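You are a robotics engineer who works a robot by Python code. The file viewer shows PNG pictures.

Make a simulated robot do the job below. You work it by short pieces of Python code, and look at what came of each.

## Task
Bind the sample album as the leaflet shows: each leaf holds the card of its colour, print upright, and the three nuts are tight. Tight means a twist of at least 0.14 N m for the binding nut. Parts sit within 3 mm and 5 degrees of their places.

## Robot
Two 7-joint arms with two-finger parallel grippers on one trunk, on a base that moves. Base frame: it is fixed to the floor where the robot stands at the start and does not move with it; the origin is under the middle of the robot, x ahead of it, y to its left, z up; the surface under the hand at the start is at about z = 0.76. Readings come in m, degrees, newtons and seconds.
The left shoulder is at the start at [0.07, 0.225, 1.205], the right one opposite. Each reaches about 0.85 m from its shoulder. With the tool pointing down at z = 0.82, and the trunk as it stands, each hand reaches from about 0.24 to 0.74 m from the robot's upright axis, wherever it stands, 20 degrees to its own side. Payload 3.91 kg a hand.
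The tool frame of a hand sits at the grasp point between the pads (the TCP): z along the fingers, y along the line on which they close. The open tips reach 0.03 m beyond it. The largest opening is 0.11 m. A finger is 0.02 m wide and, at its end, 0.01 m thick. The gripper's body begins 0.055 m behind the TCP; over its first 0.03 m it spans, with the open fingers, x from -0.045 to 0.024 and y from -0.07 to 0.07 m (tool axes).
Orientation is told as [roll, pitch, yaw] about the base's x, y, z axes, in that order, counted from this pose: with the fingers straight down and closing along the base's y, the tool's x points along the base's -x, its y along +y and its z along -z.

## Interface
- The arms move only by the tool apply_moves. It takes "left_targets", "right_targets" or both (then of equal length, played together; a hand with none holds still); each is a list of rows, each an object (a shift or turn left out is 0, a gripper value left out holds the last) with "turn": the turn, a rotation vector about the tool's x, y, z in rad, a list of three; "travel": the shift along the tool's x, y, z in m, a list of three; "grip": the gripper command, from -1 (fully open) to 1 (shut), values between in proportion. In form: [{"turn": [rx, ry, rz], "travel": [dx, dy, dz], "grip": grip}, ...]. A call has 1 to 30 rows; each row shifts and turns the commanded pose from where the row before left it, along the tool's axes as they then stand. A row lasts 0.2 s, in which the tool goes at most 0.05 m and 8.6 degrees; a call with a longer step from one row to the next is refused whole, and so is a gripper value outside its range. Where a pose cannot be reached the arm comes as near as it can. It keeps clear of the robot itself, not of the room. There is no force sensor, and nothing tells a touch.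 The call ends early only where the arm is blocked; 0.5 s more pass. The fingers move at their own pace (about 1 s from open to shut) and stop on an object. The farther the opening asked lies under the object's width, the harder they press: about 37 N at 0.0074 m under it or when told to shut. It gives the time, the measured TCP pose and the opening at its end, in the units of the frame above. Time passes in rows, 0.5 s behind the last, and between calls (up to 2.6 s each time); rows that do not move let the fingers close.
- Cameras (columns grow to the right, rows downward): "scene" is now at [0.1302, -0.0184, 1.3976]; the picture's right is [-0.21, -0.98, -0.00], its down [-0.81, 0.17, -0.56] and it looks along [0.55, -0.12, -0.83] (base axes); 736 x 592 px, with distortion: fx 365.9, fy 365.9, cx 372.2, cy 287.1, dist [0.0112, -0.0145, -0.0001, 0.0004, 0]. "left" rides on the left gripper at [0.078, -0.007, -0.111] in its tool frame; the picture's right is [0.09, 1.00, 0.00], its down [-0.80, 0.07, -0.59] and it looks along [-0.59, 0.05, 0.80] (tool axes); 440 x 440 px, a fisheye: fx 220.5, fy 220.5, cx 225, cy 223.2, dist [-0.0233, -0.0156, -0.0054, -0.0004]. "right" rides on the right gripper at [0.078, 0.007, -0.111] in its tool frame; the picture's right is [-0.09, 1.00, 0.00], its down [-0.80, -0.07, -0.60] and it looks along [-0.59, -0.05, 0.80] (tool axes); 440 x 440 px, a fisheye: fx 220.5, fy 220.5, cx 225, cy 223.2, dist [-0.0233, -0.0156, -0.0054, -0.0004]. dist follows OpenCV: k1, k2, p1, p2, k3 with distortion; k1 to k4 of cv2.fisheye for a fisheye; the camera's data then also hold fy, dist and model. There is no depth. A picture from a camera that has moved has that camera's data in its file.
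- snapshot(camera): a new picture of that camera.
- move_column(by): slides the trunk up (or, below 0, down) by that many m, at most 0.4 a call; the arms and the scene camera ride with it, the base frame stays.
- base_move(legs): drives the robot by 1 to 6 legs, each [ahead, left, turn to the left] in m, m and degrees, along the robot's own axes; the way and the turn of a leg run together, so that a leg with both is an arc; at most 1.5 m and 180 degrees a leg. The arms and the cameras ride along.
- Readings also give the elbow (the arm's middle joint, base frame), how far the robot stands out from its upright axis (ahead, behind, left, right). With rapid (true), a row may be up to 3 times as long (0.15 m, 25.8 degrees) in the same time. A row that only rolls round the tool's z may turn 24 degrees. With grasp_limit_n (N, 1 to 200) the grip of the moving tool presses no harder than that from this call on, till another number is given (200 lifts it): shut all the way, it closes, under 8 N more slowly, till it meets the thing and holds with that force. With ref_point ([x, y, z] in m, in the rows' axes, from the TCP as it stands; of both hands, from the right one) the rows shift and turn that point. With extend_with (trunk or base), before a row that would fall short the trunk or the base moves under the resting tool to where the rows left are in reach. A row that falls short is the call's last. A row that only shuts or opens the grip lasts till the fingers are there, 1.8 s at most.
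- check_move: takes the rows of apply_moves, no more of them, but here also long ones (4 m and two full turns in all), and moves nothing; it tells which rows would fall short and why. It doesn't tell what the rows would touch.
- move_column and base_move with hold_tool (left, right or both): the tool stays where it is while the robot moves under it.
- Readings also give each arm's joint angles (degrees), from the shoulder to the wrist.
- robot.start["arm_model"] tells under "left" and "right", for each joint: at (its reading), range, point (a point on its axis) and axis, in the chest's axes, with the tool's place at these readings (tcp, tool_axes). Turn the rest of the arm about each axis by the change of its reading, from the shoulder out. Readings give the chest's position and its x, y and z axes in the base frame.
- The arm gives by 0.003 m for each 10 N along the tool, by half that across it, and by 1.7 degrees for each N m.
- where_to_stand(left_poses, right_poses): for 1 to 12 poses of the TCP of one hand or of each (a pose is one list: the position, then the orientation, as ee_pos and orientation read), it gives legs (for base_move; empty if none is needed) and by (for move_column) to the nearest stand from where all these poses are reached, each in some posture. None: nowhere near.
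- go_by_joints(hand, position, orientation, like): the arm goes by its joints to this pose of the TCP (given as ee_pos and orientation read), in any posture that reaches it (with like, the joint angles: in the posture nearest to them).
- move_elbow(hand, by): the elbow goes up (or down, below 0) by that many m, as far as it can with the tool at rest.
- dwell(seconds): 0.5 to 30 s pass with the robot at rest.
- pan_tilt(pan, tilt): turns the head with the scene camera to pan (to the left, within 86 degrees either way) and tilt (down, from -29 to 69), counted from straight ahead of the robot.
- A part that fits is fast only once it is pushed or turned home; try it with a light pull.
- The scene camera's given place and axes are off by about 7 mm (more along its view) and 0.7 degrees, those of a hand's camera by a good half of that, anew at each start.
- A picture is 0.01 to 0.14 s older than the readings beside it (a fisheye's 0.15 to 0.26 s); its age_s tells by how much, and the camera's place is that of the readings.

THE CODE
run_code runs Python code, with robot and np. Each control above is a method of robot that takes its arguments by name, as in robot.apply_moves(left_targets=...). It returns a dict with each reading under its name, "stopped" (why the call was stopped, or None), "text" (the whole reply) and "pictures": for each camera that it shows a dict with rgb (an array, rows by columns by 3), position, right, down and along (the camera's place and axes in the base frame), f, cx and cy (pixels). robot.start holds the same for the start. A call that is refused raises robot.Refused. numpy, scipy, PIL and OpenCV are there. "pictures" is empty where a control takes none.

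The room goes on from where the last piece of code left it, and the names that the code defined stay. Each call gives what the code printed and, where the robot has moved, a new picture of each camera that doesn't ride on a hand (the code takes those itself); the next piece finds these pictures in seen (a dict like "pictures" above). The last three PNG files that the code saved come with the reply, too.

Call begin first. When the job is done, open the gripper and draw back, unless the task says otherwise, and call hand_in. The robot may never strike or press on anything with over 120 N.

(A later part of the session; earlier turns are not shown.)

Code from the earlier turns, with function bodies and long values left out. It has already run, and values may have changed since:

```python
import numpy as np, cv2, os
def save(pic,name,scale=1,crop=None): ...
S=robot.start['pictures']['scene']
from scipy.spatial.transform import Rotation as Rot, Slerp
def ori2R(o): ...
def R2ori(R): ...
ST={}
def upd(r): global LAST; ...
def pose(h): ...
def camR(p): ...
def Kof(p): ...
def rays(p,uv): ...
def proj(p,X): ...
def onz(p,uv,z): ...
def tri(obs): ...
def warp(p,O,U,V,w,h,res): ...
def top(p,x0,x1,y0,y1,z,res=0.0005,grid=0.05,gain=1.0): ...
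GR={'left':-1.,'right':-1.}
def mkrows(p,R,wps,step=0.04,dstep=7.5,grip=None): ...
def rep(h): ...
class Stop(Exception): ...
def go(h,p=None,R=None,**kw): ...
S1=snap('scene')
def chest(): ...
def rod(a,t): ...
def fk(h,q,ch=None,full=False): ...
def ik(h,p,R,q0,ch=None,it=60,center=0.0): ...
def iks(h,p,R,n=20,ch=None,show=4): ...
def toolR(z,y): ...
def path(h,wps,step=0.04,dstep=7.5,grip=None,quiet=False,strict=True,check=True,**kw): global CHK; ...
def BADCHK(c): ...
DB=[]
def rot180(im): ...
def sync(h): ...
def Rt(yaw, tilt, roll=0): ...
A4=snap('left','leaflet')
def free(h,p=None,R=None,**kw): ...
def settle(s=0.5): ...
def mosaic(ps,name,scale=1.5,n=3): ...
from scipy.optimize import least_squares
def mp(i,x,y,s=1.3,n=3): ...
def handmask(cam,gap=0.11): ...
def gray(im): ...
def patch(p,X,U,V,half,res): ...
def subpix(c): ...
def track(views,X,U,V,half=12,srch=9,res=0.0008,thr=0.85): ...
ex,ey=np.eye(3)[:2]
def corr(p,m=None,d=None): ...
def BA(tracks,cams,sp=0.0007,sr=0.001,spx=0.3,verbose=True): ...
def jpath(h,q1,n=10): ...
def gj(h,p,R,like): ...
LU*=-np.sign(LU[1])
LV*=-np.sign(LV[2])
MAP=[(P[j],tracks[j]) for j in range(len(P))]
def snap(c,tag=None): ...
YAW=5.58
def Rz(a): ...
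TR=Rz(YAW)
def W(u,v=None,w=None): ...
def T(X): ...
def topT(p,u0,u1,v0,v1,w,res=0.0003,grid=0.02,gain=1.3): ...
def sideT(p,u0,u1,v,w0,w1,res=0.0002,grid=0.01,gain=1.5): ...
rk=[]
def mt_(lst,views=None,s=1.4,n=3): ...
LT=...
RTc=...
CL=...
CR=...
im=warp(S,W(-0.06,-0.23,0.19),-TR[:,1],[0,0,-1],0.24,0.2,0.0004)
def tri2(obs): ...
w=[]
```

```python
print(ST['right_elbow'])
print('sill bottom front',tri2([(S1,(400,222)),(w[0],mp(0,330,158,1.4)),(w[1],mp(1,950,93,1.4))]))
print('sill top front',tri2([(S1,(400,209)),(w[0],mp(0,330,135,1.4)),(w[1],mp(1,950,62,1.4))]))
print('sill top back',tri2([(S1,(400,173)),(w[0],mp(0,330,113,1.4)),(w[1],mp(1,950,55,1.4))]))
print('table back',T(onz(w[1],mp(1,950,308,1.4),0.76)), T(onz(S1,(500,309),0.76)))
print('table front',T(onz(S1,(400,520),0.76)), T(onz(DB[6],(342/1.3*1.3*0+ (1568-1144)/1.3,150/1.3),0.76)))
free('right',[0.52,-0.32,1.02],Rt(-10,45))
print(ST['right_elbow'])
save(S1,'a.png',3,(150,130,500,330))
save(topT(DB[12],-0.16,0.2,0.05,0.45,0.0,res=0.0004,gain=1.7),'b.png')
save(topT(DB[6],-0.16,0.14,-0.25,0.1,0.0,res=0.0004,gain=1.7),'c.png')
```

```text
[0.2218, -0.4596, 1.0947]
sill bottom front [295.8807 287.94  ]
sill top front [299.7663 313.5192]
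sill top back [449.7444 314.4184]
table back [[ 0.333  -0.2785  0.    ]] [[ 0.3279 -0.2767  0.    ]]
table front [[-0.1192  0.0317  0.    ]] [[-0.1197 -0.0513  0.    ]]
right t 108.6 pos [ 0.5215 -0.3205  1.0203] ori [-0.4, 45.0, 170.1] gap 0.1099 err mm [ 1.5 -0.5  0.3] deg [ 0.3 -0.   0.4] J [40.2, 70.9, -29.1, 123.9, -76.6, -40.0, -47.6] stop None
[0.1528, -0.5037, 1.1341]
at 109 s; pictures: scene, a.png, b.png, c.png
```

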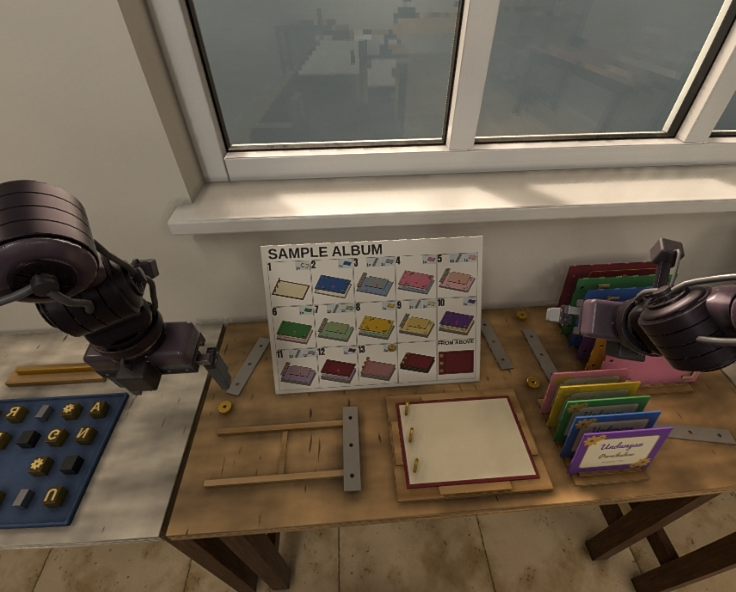

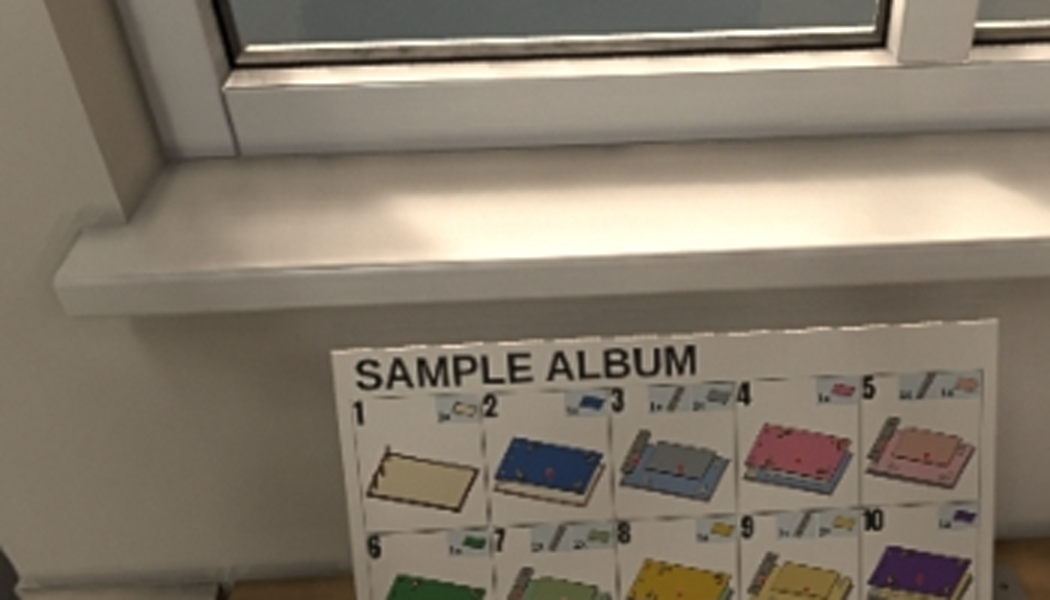

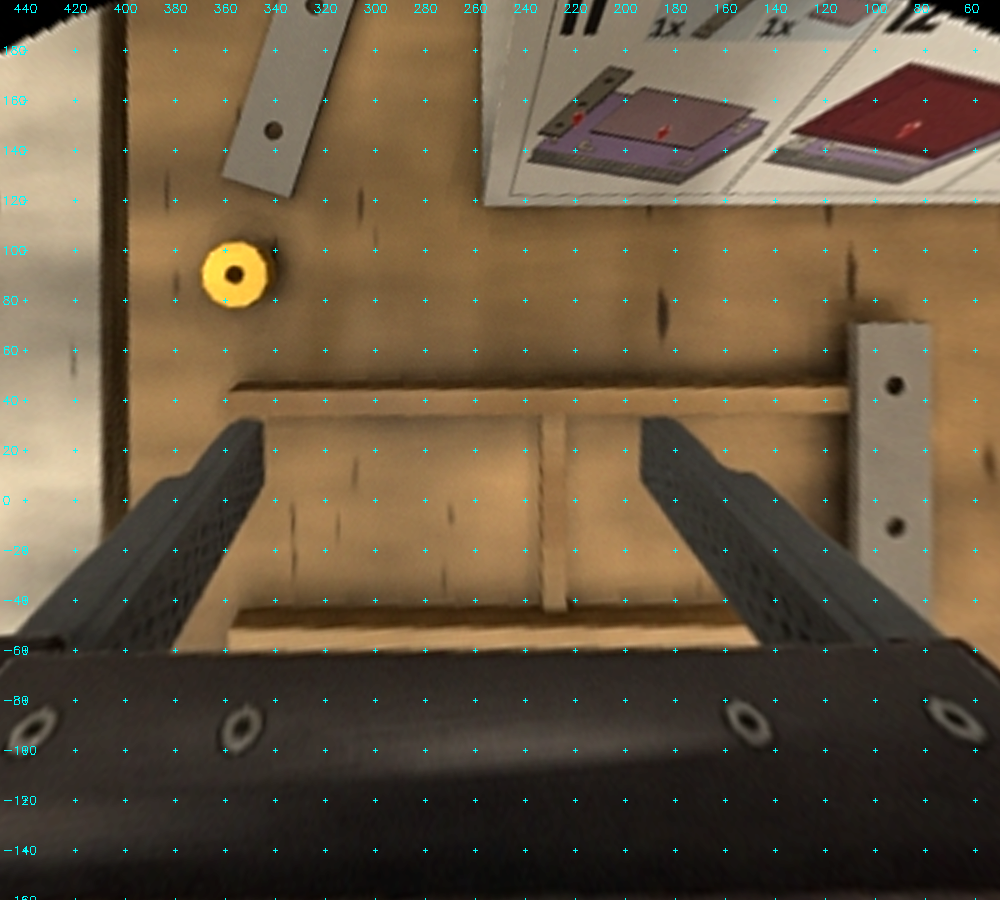

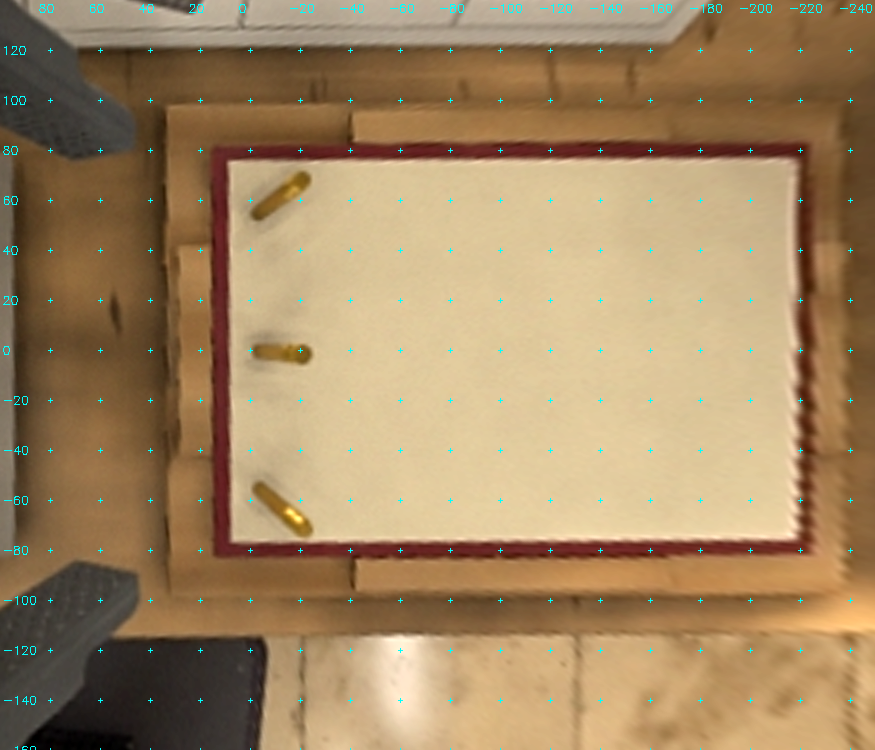

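```python
def TRo(z,y): return TR@toolR(z,y)
def RtT(yaw,tilt,roll=0): return Rt(yaw+YAW,tilt,roll)
def chs(bu,bv,z,hd=0): 
    p=W(bu,bv,0); p[2]=z; return p,Rz(YAW+hd)
print(T(ST['chest position']))
def best(h,p,R,ch,seeds):
    out=[]
    for s in seeds:
        q,e,mg=ik(h,p,R,s,ch,center=0.3,it=40)
        if e<1e-3: out.append((mg,q))
    if not out: return 'none'
    mg,q=max(out,key=lambda o:o[0]); pts=fk(h,q,ch,True)[2]
    return 'mg %2.0f %s elb %s'%(mg,np.round(q).astype(int),np.round(T(pts[3]),2))
SE=[[100,30,-115,100,-65,0,0],[100,30,-115,100,-65,0,90],[100,30,-115,100,-65,0,-90],[20,40,-40,100,-30,-40,0],[-20,20,0,100,0,20,90],[-20,20,0,100,0,20,-90],[50,50,-90,100,0,-70,0]]
for bu,bv,z in[(-0.40,-0.30,1.30),(-0.40,-0.30,1.40),(-0.36,-0.33,1.35)]:
    ch=chs(bu,bv,z); print('---',bu,bv,z)
    for nm,h,p,R in [('blue','right',W(.2,-.5,.17),RtT(0,0,90)),('blue-','right',W(.2,-.5,.17),RtT(0,0,-90)),('blueup','right',W(.17,-.5,.33),RtT(0,15,90)),('cover','right',W(.235,-.5,.17),RtT(0,11,90)),('card','right',W(-.05,-.38,.125),RtT(0,-11,90)),('cardup','right',W(-.03,-.38,.235),RtT(0,-11,90)),
        ('place+','left',W(-.085,-.08,.03),RtT(0,90,90)),('place-','left',W(-.085,-.08,.03),RtT(0,90,-90)),('view','right',W(0,-.07,.13),RtT(90,20)),('strip','left',W(0,0,.06),RtT(0,0))]:
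        print(nm,best(h,p,R,ch,SE))
```

```text
[-0.4357  0.0973  0.4425]
--- -0.4 -0.3 1.3
blue mg 13 [  87   21 -110   54  -71   10   35] elb [-0.05 -0.61  0.52]
blue- mg 19 [  92   20 -121   57  -65   18 -139] elb [-0.05 -0.61  0.54]
blueup mg 12 [ 111   39 -112   92  -72    4   53] elb [-0.1  -0.7   0.62]
cover mg 23 [ 33   0   1  68 -22 -91 -69] elb [-0.15 -0.52  0.3 ]
card mg 16 [  84   25 -113  103  -68    0   77] elb [-0.06 -0.63  0.5 ]
cardup mg 16 [ 105   25 -116  111  -68   17   83] elb [-0.06 -0.63  0.61]
place+ mg 33 [-32  20 -34  80  51  36 122] elb [-0.47  0.02  0.29]
place- mg 32 [-31  21 -35  80  52  35 -57] elb [-0.47  0.02  0.29]
view mg  9 [  66  -14  -92   60  -61  -15 -115] elb [-0.07 -0.43  0.42]
strip mg 23 [ 62  59 -96  96 -61 -17 -56] elb [-0.18  0.17  0.46]
--- -0.4 -0.3 1.4
blue mg 24 [ 33   1  -1  53 -23 -86 -67] elb [-0.15 -0.53  0.4 ]
blue- mg 26 [  78   12 -121   40  -58   17 -145] elb [-0.05 -0.57  0.57]
blueup mg 16 [  92   40 -104   88  -68   -9   48] elb [-0.09 -0.7   0.65]
cover mg 27 [ 34   4  -6  53 -22 -74 -64] elb [-0.15 -0.54  0.4 ]
card mg 17 [  64   23 -106   86  -67  -12   63] elb [-0.08 -0.62  0.51]
cardup mg 16 [  86   24 -114  100  -68    3   75] elb [-0.05 -0.63  0.62]
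place+ mg 26 [-20   3 -16  46  34  60 117] elb [-0.42 -0.06  0.35]
place- mg 26 [-17   3 -22  41  45  58 -53] elb [-0.4  -0.07  0.35]
view mg  4 [  55  -19  -96   40  -50  -13 -129] elb [-0.11 -0.4   0.48]
strip mg 34 [ 48  50 -92  78 -50 -18 -67] elb [-0.18  0.14  0.5 ]
--- -0.36 -0.33 1.35
blue mg 16 [ 23  -3  -4  75  -7 -99 -78] elb [-0.16 -0.54  0.32]
blue- mg 21 [  85   22 -116   65  -63    8 -135] elb [-0.01 -0.65  0.56]
blueup mg 14 [ 104   40 -110  101  -70   -4   61] elb [-0.06 -0.73  0.64]
cover mg 22 [ 24  -1  -5  75 -13 -87 -72] elb [-0.16 -0.55  0.32]
card mg 16 [  73   20 -111  100  -68   -9   78] elb [-0.02 -0.64  0.5 ]
cardup mg 17 [  95   21 -115  111  -67    8   89] elb [-0.01 -0.64  0.61]
place+ mg 33 [-33  13 -23  66  43  51 124] elb [-0.44 -0.05  0.33]
place- mg 33 [-31  14 -28  64  51  49 -51] elb [-0.43 -0.04  0.33]
view mg  4 [  55  -19  -90   52  -57  -24 -123] elb [-0.07 -0.44  0.43]
strip mg 31 [ 50  63 -92  95 -53 -20 -65] elb [-0.18  0.16  0.49]
at 109 s; pictures: none, as the robot has not moved
```

```python
upd(robot.move_column(by=0.12)); sync('left'); sync('right')
free('right',[0.42,-0.32,1.14],Rt(-10,35))
upd(robot.pan_tilt(pan=-80,tilt=62)); f1=snap('scene')
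save(f1,'a.png')
free('left',None,Rt(6,0)); f2=snap('left'); f3=snap('right'); mosaic([f2,f3],'b.png',1.5,2)
```

```text
right t 112.5 pos [ 0.4211 -0.3211  1.1419] ori [0.1, 34.9, 170.3] gap 0.1099 err mm [ 1.1 -1.1  1.9] deg [-0.1  0.1  0.2] J [51.1, 86.6, -37.7, 139.7, -83.1, -21.9, -30.9] stop None
left t 115.3 pos [0.4209 0.2804 1.1203] ori [0.0, 0.1, -174.0] gap 0.1101 err mm [0.2 0.1 0. ] deg [ 0.  -0.1  0. ] J [128.0, 60.2, -123.8, 117.7, -81.5, 15.7, -30.7] stop None
at 115 s; pictures: scene, a.png, b.png
```

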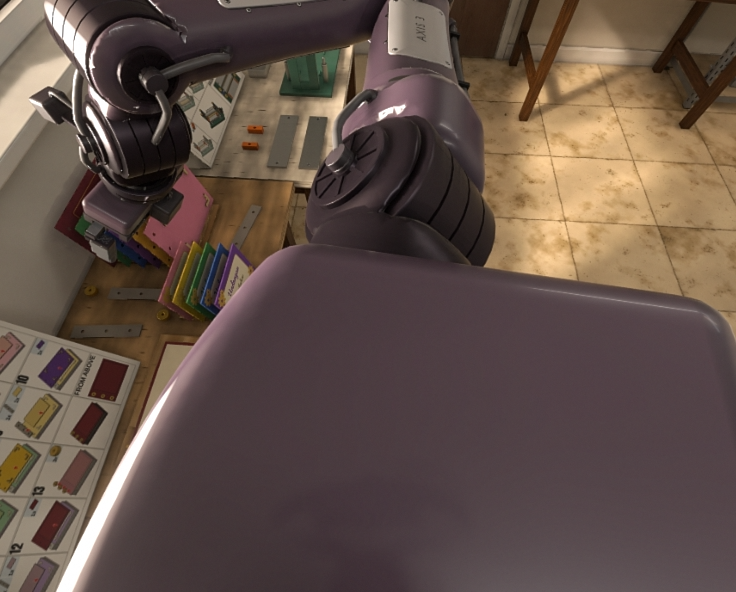

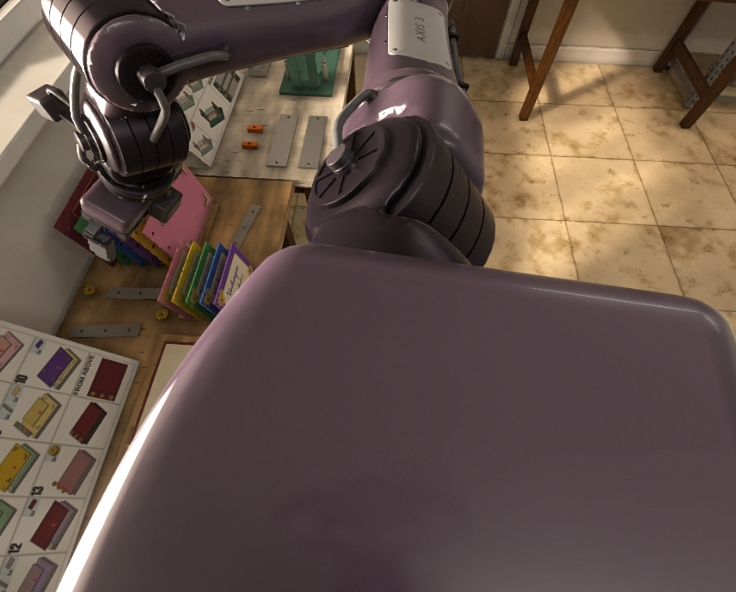

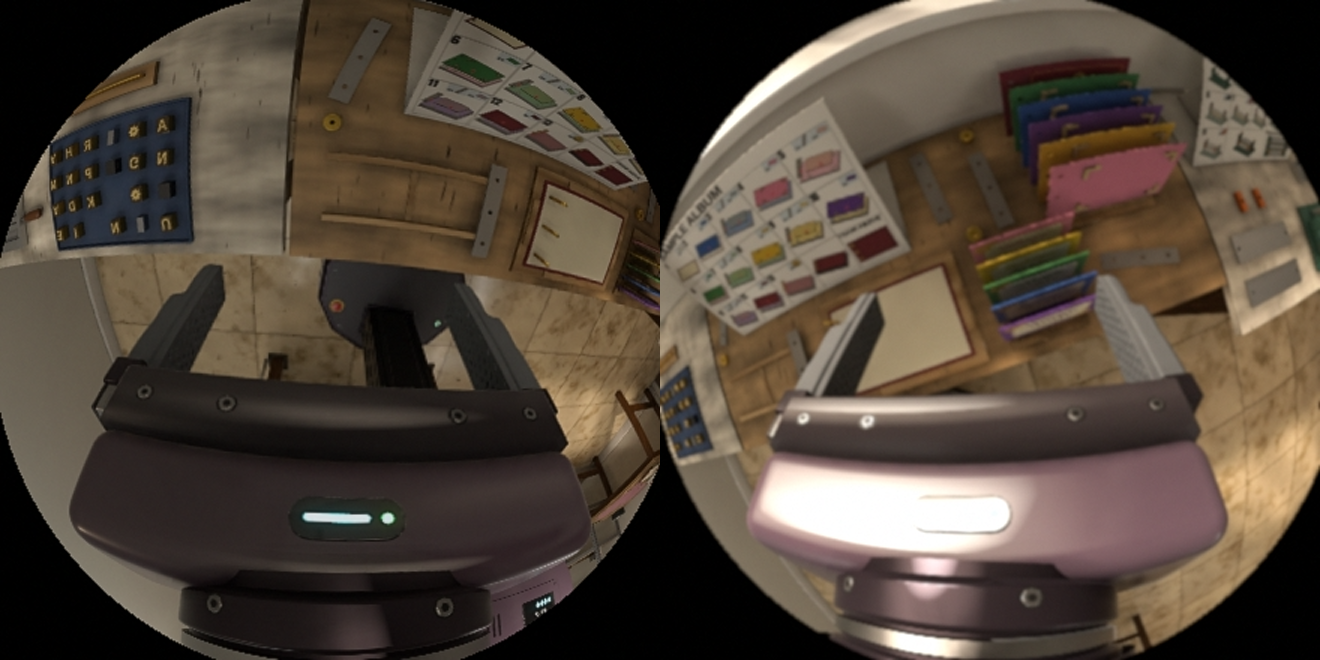

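```python
def drive(bu,bv,hd=0.0):
    x,y,h=ST['robot x, y, heading']; t=W(bu,bv,0); legs=[]
    dh=YAW+hd-h
    if abs(dh)>0.7: legs.append([0,0,float(dh)]); h+=dh
    d=Rz(h).T@np.array([t[0]-x,t[1]-y,0]); legs.append([float(d[0]),float(d[1]),0])
    r=upd(robot.base_move(legs=legs)); sync('left'); sync('right')
    x,y,h=ST['robot x, y, heading']; print('base',T([x,y,0.76])[:2],h-YAW,r['stopped'],'chest',T(ST['chest position']))
    return r
upd(robot.pan_tilt(pan=0,tilt=55))
r=drive(-0.41,-0.28)
def loc(p,apply=True,sp=0.0007,sr=0.001,pts=None,verbose=True,srch=9):
    # refine the pose of picture p against the mapped leaflet points
    obs=[]
    for X,(X0,ob) in MAP:
        if X[2]<0.778: 
            if X[2]>0.765: continue
            U,V=ex,ey
        else: U,V=LU,LV
        a=patch(p,X,U,V,12+srch,0.0008)
        if not a[1] or a[2][1]<0.3: continue
        ref=max([(o[0],)+patch(o[0],X,U,V,12,0.0008) for o in ob],key=lambda a:a[3][1])
        s=subpix(cv2.matchTemplate(cv2.GaussianBlur(a[0],(0,0),1.0),cv2.GaussianBlur(ref[1],(0,0),1.2),cv2.TM_CCOEFF_NORMED))
        if s and s[2]>0.85: obs.append(np.r_[X,proj(p,X+(s[0]-srch)*0.0008*U+(s[1]-srch)*0.0008*V)[0]])
    if len(obs)<3: print('loc: few',len(obs)); return None
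    obs=np.array(obs); pos,R=p['position'].copy(),camR(p); q=dict(p)
    def f(d):
        q['position']=pos+d[:3]; q['right'],q['down'],q['along']=(Rot.from_rotvec(d[3:]).as_matrix()@R).T
        r=((proj(q,obs[:,:3])-obs[:,3:])/0.25).ravel(); r=np.sign(r)*np.sqrt(2*(np.sqrt(1+r*r)-1))
        return np.r_[r,d[:3]/sp,d[3:]/sr]
    s=least_squares(f,np.zeros(6),x_scale=1e-3); f(s.x)
    if verbose: print('loc',p['cam'],len(obs),'d mm',np.round(s.x[:3]@TR*1e3,1),'deg',np.round(np.degrees(s.x[3:]@TR),2),'px',np.round(np.median(np.linalg.norm(proj(q,obs[:,:3])-obs[:,3:],axis=1)),2))
    if apply:
        for k in('position','right','down','along'): p[k]=q[k]
    return s.x
s2=snap('scene'); loc(s2,sp=0.004,sr=0.005)
free('left',W(0.03,-0.05,0.2),RtT(0,30)); settle(); l=snap('left'); loc(l,sp=0.004,sr=0.005)
save(l,'a.png',2)
```

```text
base [-0.4094 -0.2699] 0.21999999999999975 None chest [-0.4053 -0.2704  0.5653]
loc scene 29 d mm [-0.5  3.2 -0.6] deg [-0.18 -0.03 -0.08] px 0.12
left t 122.9 pos [ 0.4845 -0.1009  0.9627] ori [0.4, 30.1, -174.0] gap 0.1101 err mm [2.4 0.  2.7] deg [-0.3 -0.1  0.2] J [94.7, 59.6, -124.5, 124.6, -43.9, -39.8, -38.3] stop None
loc left 24 d mm [ 0.1  0.5 -0.6] deg [ 0.02 -0.16 -0.01] px 0.18
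at 123 s; pictures: scene, a.png
```

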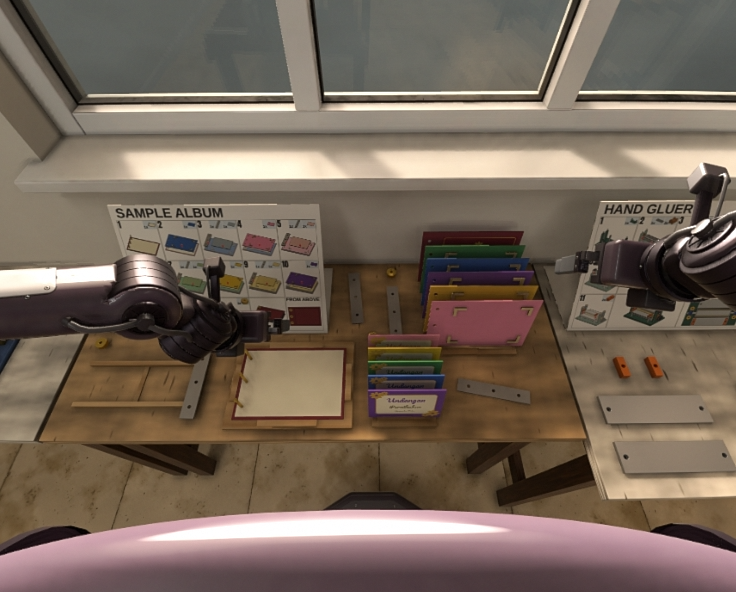

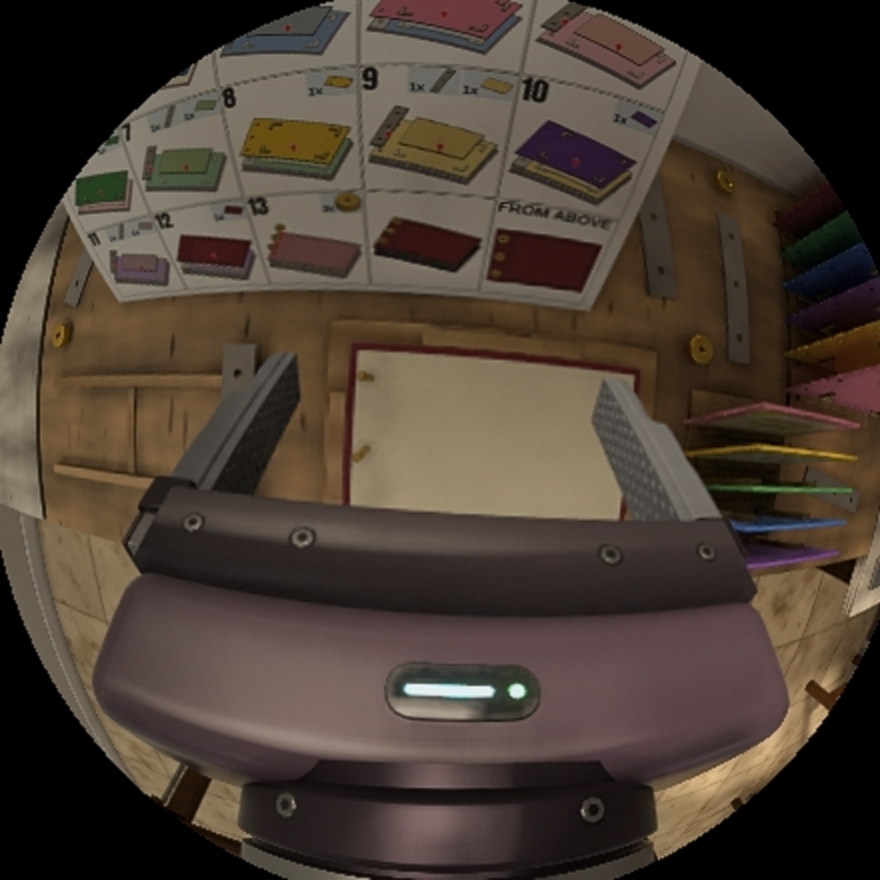

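```python
def show(h): print(h,'T',np.round(T(pose(h)[0])*1e3,1),'elbow',np.round(T(ST[h+'_elbow']),2),'J',ST[h+'_joint angles'])
vv=[]
free('left',W(0.0,-0.14,0.16),RtT(-90,15))
free('left',W(0.0,-0.19,0.075),RtT(-90,15)); settle(); vv.append(snap('left')); show('left')
free('left',W(0.0,-0.17,0.19),RtT(-70,15))
free('left',W(0.13,-0.27,0.19),RtT(-70,15)); show('left')
free('left',W(0.16,-0.29,0.09),RtT(-75,20)); settle(); vv.append(snap('left')); show('left')
def gain(im,g): return np.clip(im.astype(float)*g,0,255).astype(np.uint8)
save(gain(vv[0]['rgb'],1.6),'a.png',3,(20,0,420,260)); save(gain(vv[1]['rgb'],1.6),'b.png',3,(20,0,420,260))
```

```text
left t 126.6 pos [ 0.4593 -0.1928  0.9168] ori [0.2, 14.8, 95.5] gap 0.1101 err mm [-1.7  0.6 -3.2] deg [ 0.2  0.2 -0.1] J [92.1, 42.9, -123.3, 109.2, -45.8, -1.6, -118.1] stop None
left t 128.2 pos [ 0.4651 -0.2429  0.8355] ori [0.2, 14.8, 95.6] gap 0.1101 err mm [-0.8  0.3  0.5] deg [ 0.2  0.2 -0. ] J [79.8, 29.8, -123.4, 95.7, -38.9, -5.6, -118.1] stop None
left T [  -0.8 -189.7   75.5] elbow [-0.08  0.09  0.51] J [79.8, 29.8, -123.4, 95.7, -38.9, -5.5, -118.1]
left t 129.8 pos [ 0.4641 -0.2223  0.9507] ori [-0.2, 15.3, 115.7] gap 0.1101 err mm [0.2 1.  0.7] deg [-0.2 -0.3  0.2] J [91.5, 42.1, -116.5, 114.6, -50.4, -9.3, -92.5] stop None
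left t 131.3 pos [ 0.6037 -0.3129  0.9505] ori [0.1, 15.0, 115.5] gap 0.1101 err mm [ 0.7 -2.8  0.5] deg [-0.   0.1 -0.1] J [88.6, 14.5, -111.3, 76.9, -53.4, 5.2, -95.9] stop None
left T [ 130.4 -272.8  190.5] elbow [-0.05  0.01  0.55] J [88.6, 14.5, -111.3, 76.9, -53.4, 5.2, -95.9]
left t 132.5 pos [ 0.636  -0.3261  0.8483] ori [0.2, 19.7, 110.4] gap 0.1101 err mm [ 1.2  1.  -1.7] deg [ 0.2  0.3 -0.2] J [76.0, 5.0, -117.0, 53.4, -40.2, 11.8, -109.7] stop None
left T [ 161.5 -289.2   88.3] elbow [-0.05 -0.03  0.48] J [76.0, 5.0, -117.0, 53.4, -40.2, 11.8, -109.7]
at 133 s; pictures: scene, a.png, b.png
```

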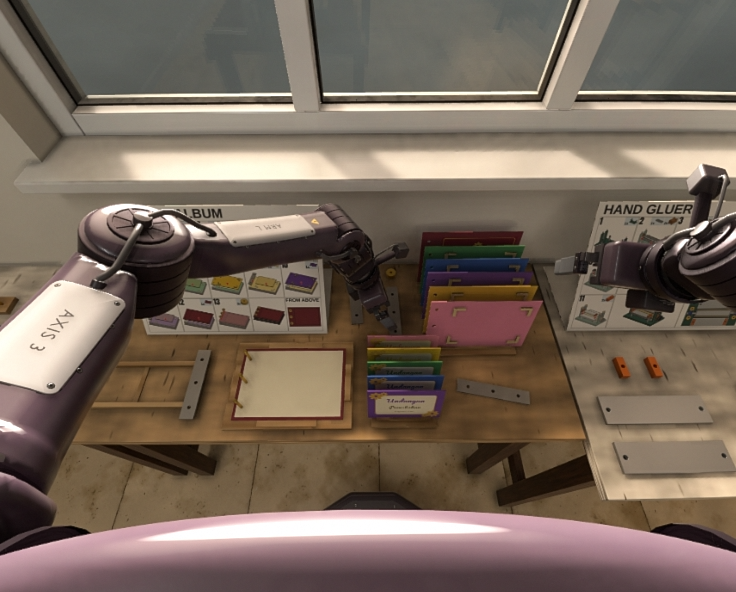

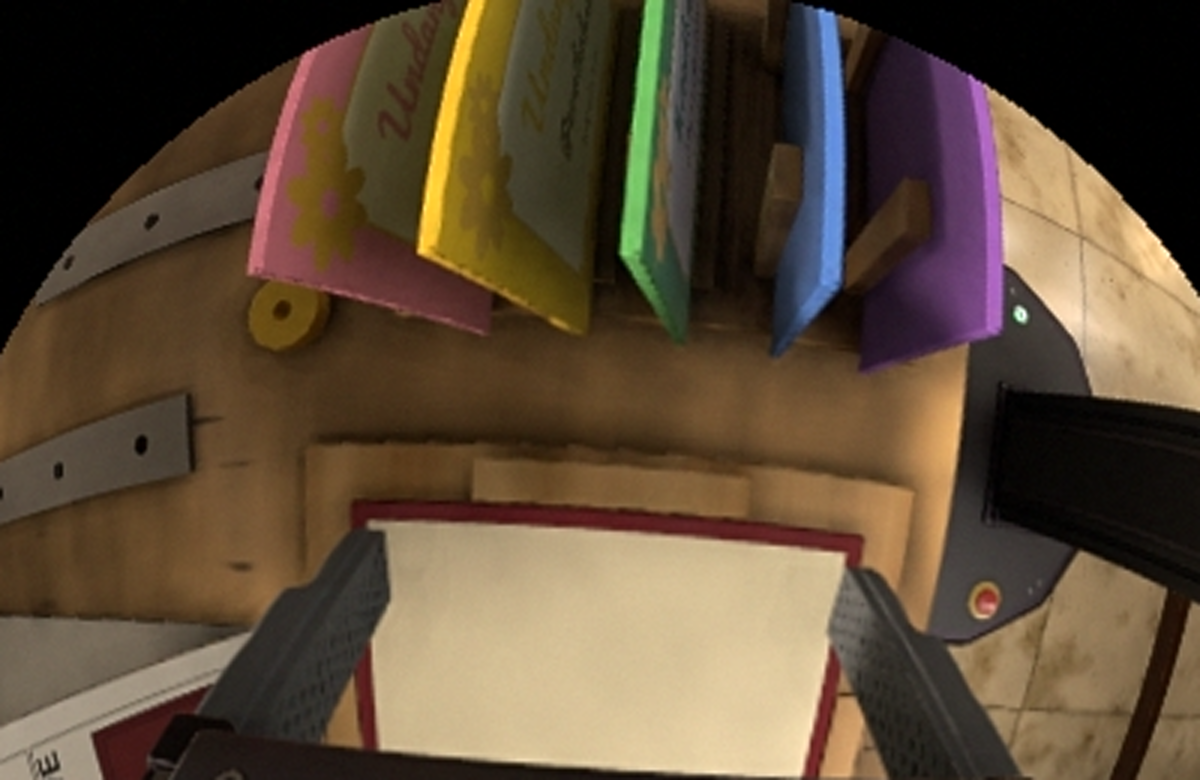

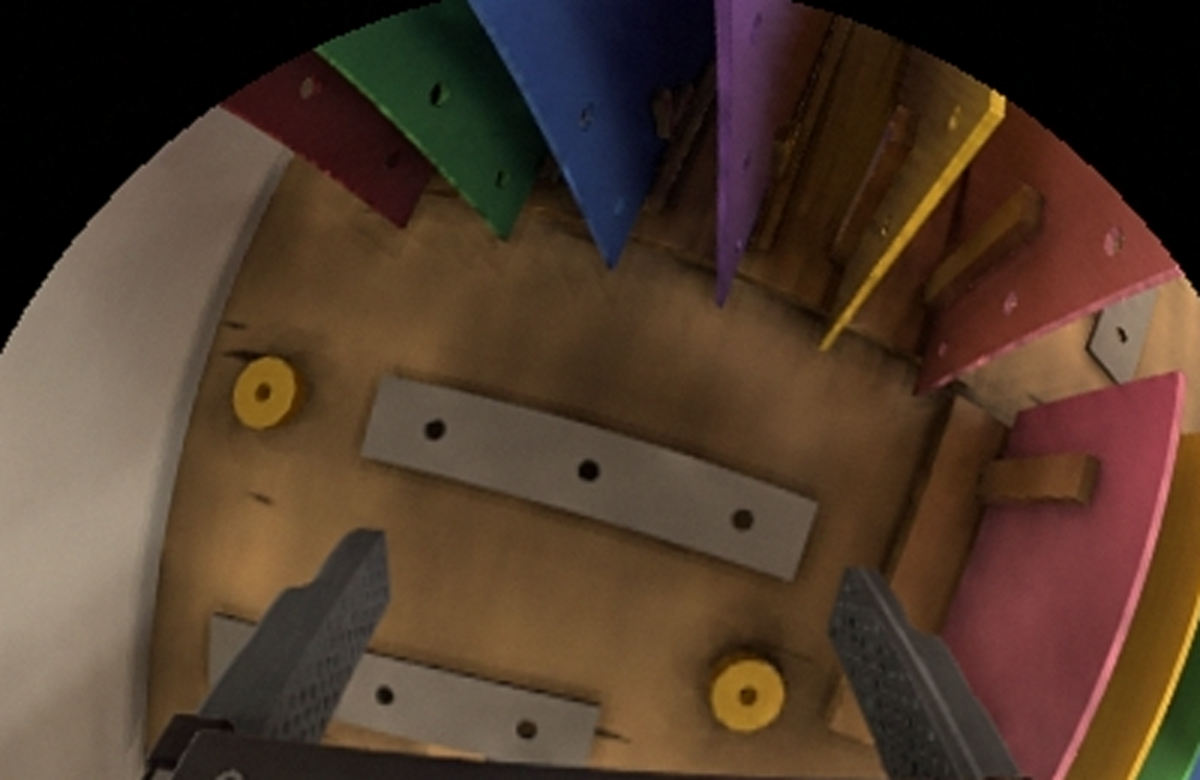

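```python
free('left',W(0.13,-0.28,0.21),RtT(-70,15))
free('left',W(-0.02,-0.12,0.26),RtT(-60,20)); show('left'); show('right')
ch=chest()
for u,wz in[(-0.04,0.28),(0.0,0.30)]:
  for nm,h,p,R in [('R cam near','right',W(u,-.35,wz),RtT(90,90,90)),('R cam far','right',W(u,-.35,wz),RtT(90,90,-90)),('L cam near','left',W(u,-.19,wz),RtT(-90,90,90)),('L cam far','left',W(u,-.19,wz),RtT(-90,90,-90)),
     ('R70','right',W(u,-.35,wz),RtT(60,90,90)),('L70','left',W(u,-.19,wz),RtT(-120,90,-90))]:
    print(nm,np.round(R[:,0]@TR,1),best(h,p,R,ch,SE))
```

```text
left t 134.4 pos [ 0.6016 -0.3211  0.9706] ori [-0.2, 15.3, 115.8] gap 0.1101 err mm [-2.4 -1.   0.6] deg [-0.2 -0.3  0.3] J [90.1, 15.0, -109.3, 79.3, -55.6, 4.5, -94.1] stop None
left t 136.2 pos [ 0.4391 -0.175   1.0182] ori [0.1, 19.9, 125.5] gap 0.1101 err mm [-0.1  0.4 -1.8] deg [ 0.   0.1 -0.1] J [97.9, 61.5, -111.3, 129.1, -56.3, -7.7, -86.7] stop None
left T [ -20.  -119.6  258.2] elbow [-0.18  0.21  0.57] J [97.9, 61.5, -111.3, 129.1, -56.3, -7.7, -86.7]
right T [  14.4 -588.1  383.4] elbow [-0.3  -0.79  0.56] J [51.9, 86.5, -38.4, 139.6, -83.1, -21.9, -31.0]
R cam near [ 1. -0.  0.] mg 36 [  5  55 -32 108 -42  44 -63] elb [-0.3  -0.73  0.39]
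R cam far [-1.  0.  0.] mg 36 [  6  57 -34 108 -39  44 118] elb [-0.3  -0.74  0.39]
L cam near [-1. -0.  0.] mg 36 [  7  55 -35 108 -40  44 117] elb [-0.3   0.2   0.39]
L cam far [1. 0. 0.] mg 36 [  7  55 -33 108 -42  43 -63] elb [-0.3   0.2   0.38]
R70 [ 0.9 -0.5  0. ] mg 21 [ 31  73 -91 123  28  21 -45] elb [-0.28 -0.77  0.47]
L70 [ 0.9 -0.5  0. ] mg 42 [ 65  50 -96  90 -40  73 -67] elb [-0.15  0.17  0.47]
R cam near [ 1. -0.  0.] mg 40 [ 14  54 -35 104 -43  45 -60] elb [-0.28 -0.73  0.39]
R cam far [-1.  0.  0.] mg 39 [ 26  62 -54 105 -24  48 130] elb [-0.26 -0.75  0.43]
L cam near [-1. -0.  0.] mg 39 [ 26  60 -54 105 -26  47 129] elb [-0.26  0.21  0.42]
L cam far [1. 0. 0.] mg 41 [ 16  53 -36 103 -43  44 -60] elb [-0.28  0.19  0.38]
R70 [ 0.9 -0.5  0. ] mg 23 [-21  40  -8 121 -30  18 -62] elb [-0.4  -0.68  0.34]
L70 [ 0.9 -0.5  0. ] mg 38 [ 70  46 -98  84 -38  77 -63] elb [-0.13  0.16  0.48]
at 136 s; pictures: scene
```

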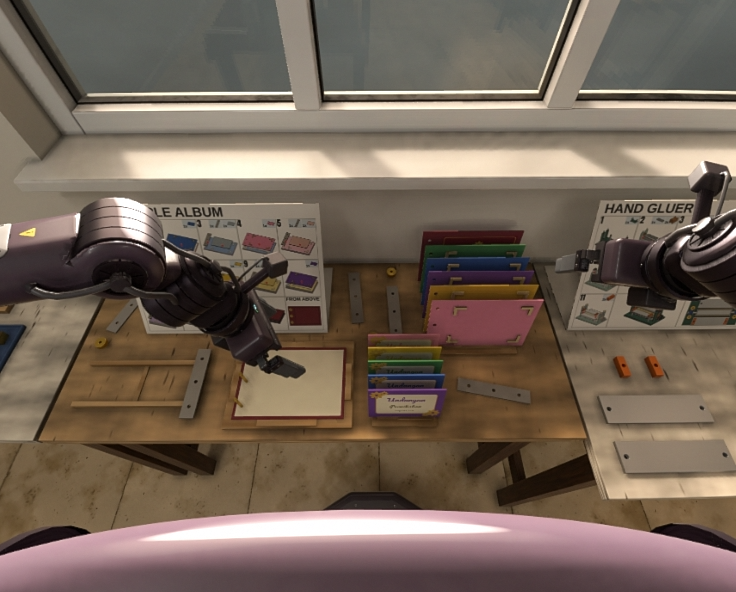

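```python
def g2c(gap): return float(np.clip(1-2*gap/0.11,-1,1))
def grip(h,gap=None,val=None,n=None,**kw):
    v=g2c(gap) if val is None else val; GR[h]=v
    r=upd(robot.apply_moves(**{h+'_targets':[{'grip':v}]+[{}]*(n or 2)},**kw)); print(h,'gap',ST[h+'_finger_gap'],r['stopped']); return r
RH_R=RtT(90,90,-90); RH_L=RtT(-90,90,-90)
free('left',W(-0.02,-0.17,0.30),RH_L); show('left')
free('right',W(0.0,-0.50,0.34),RtT(0,10,90)); show('right')
free('right',W(-0.02,-0.37,0.30),RH_R); show('right')
grip('left',0.02); grip('right',0.02)
s=snap('scene'); l=snap('left'); r_=snap('right')
save(topT(s,-0.16,0.14,-0.70,0.15,0.30,res=0.0006),'a.png'); mosaic([l,r_],'b.png',1.8,2)
```

```text
left t 139.8 pos [ 0.4442 -0.2246  1.0609] ori [89.9, -0.1, -174.5] gap 0.1101 err mm [0.2 0.6 0.9] deg [ 0.1  0.1 -0.1] J [57.5, 69.7, -98.8, 109.3, 4.5, 50.8, -37.4] stop None
left T [ -19.8 -169.4  300.9] elbow [-0.24  0.23  0.5 ] J [57.5, 69.7, -98.8, 109.3, 4.5, 50.8, -37.4]
right t 143.7 pos [ 0.497  -0.5502  1.0989] ori [-10.0, 0.4, 95.5] gap 0.1099 err mm [ 1.   1.5 -1.1] deg [-0.4 -0.  -0.1] J [122.7, 59.6, -119.3, 129.2, -75.9, 2.5, 67.4] stop None
right T [   1.1 -498.6  338.9] elbow [-0.19 -0.74  0.65] J [122.7, 59.6, -119.3, 129.2, -75.9, 2.5, 67.4]
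right t 147.4 pos [ 0.4611 -0.4265  1.0594] ori [90.4, -0.1, 5.6] gap 0.1099 err mm [-2.4 -2.3 -0.6] deg [ 0.4 -0.1  0. ] J [56.5, 70.7, -99.0, 109.2, 5.8, 51.7, 142.3] stop None
right T [ -22.6 -372.   299.4] elbow [-0.24 -0.77  0.5 ] J [56.5, 70.7, -99.0, 109.2, 5.8, 51.7, 142.3]
left gap 0.0203 None
right gap 0.0201 None
at 151 s; pictures: scene, a.png, b.png
```

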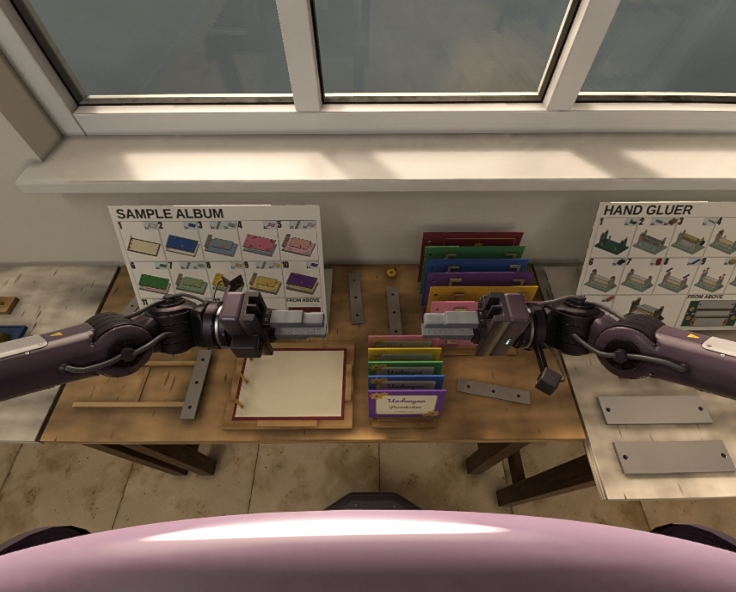

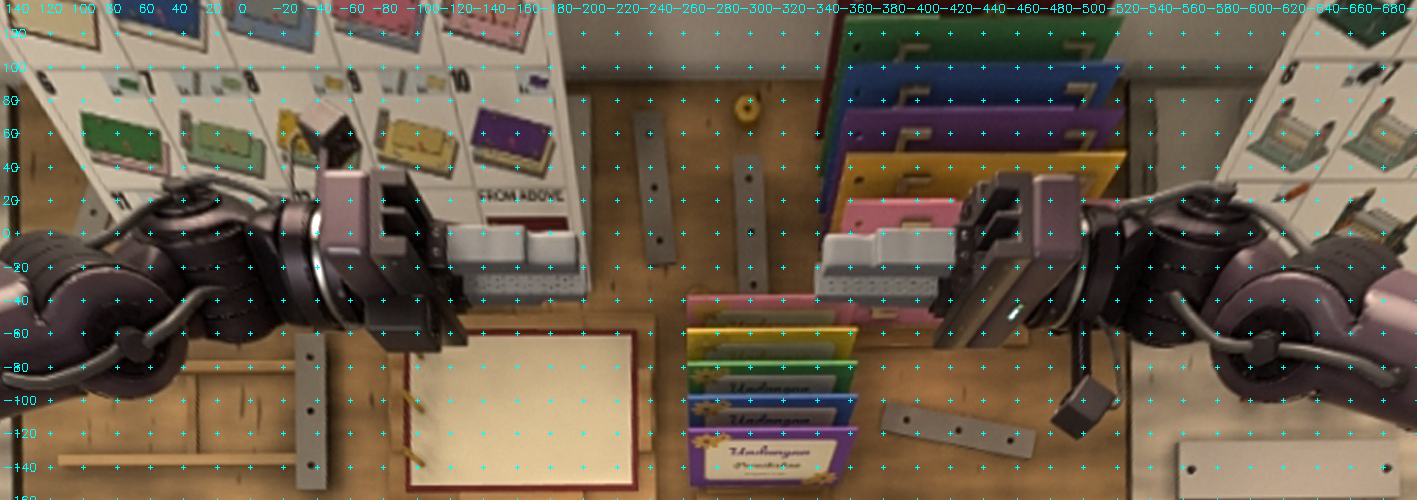

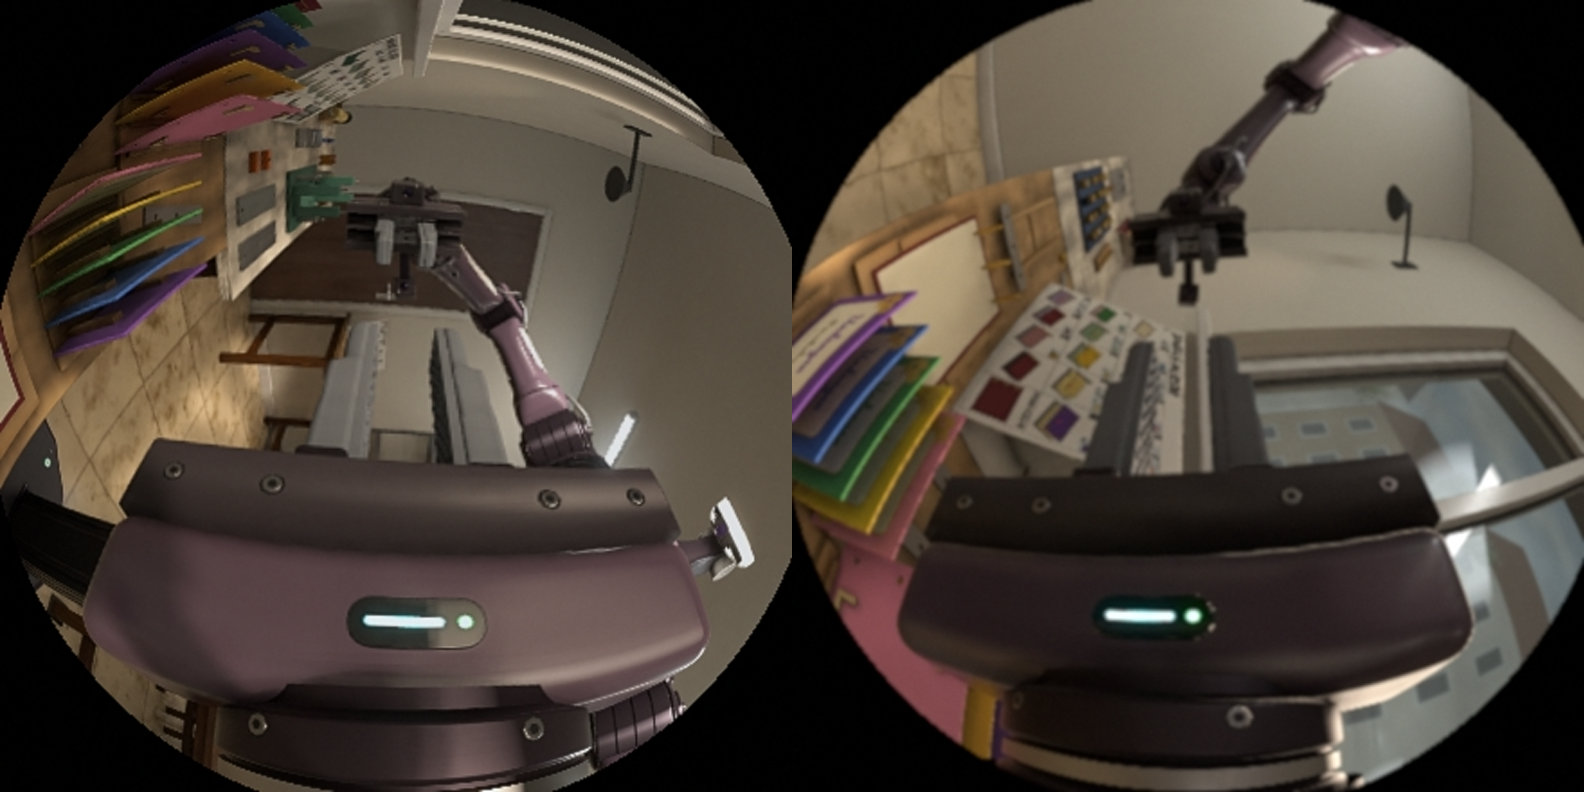

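```python
free('left',W(-0.02,-0.17,0.30),RtT(-90,90,0)); grip('left',0.004)
free('right',W(-0.02,-0.16,0.42),RtT(90,40,-60)) if False else None
s=snap('scene'); p,R=pose('left')
im=warp(s,p+R@np.array([0,-0.1,-0.3]),R[:,2],R[:,1],0.35,0.2,0.0003)
def toolview(pic,h,xo=0.0,z0=-0.3,z1=0.05,y=0.1,res=0.0003):
    p,R=pose(h); im=gain(warp(pic,p+R@np.array([xo,-y,z0]),R[:,2],R[:,1],z1-z0,2*y,res),1.4)
    for z in np.arange(np.ceil(z0/.02),z1/.02)*.02:
        cv2.putText(im,'%d'%round(z*1e3),(int((z-z0)/res)-10,12),0,0.4,(0,255,255),1)
        for yy in np.arange(np.ceil(-y/.02),y/.02)*.02:
            cv2.drawMarker(im,(int(round((z-z0)/res)),int(round((yy+y)/res))),(0,255,255),cv2.MARKER_CROSS,5,1); cv2.putText(im,'%d'%round(yy*1e3),(2,int((yy+y)/res)+4),0,0.4,(0,255,255),1)
    return im
save(toolview(s,'left',0.0),'a.png')
l=snap('left'); save(toolview(l,'left',0.010,-0.06,0.045,0.04,0.0001),'b.png')
r_=snap('right'); save(toolview(r_,'right',0.010,-0.06,0.045,0.04,0.0001),'c.png')
```

```text
left t 153.8 pos [ 0.4438 -0.225   1.0606] ori [-148.6, 89.8, -52.8] gap 0.0203 err mm [-0.2  0.2  0.6] deg [-0.2 -0.1  0.2] J [68.8, 68.3, -113.9, 109.0, 13.8, 50.4, -123.3] stop None
left gap 0.0051 None
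at 155 s; pictures: scene, a.png, b.png, c.png
```

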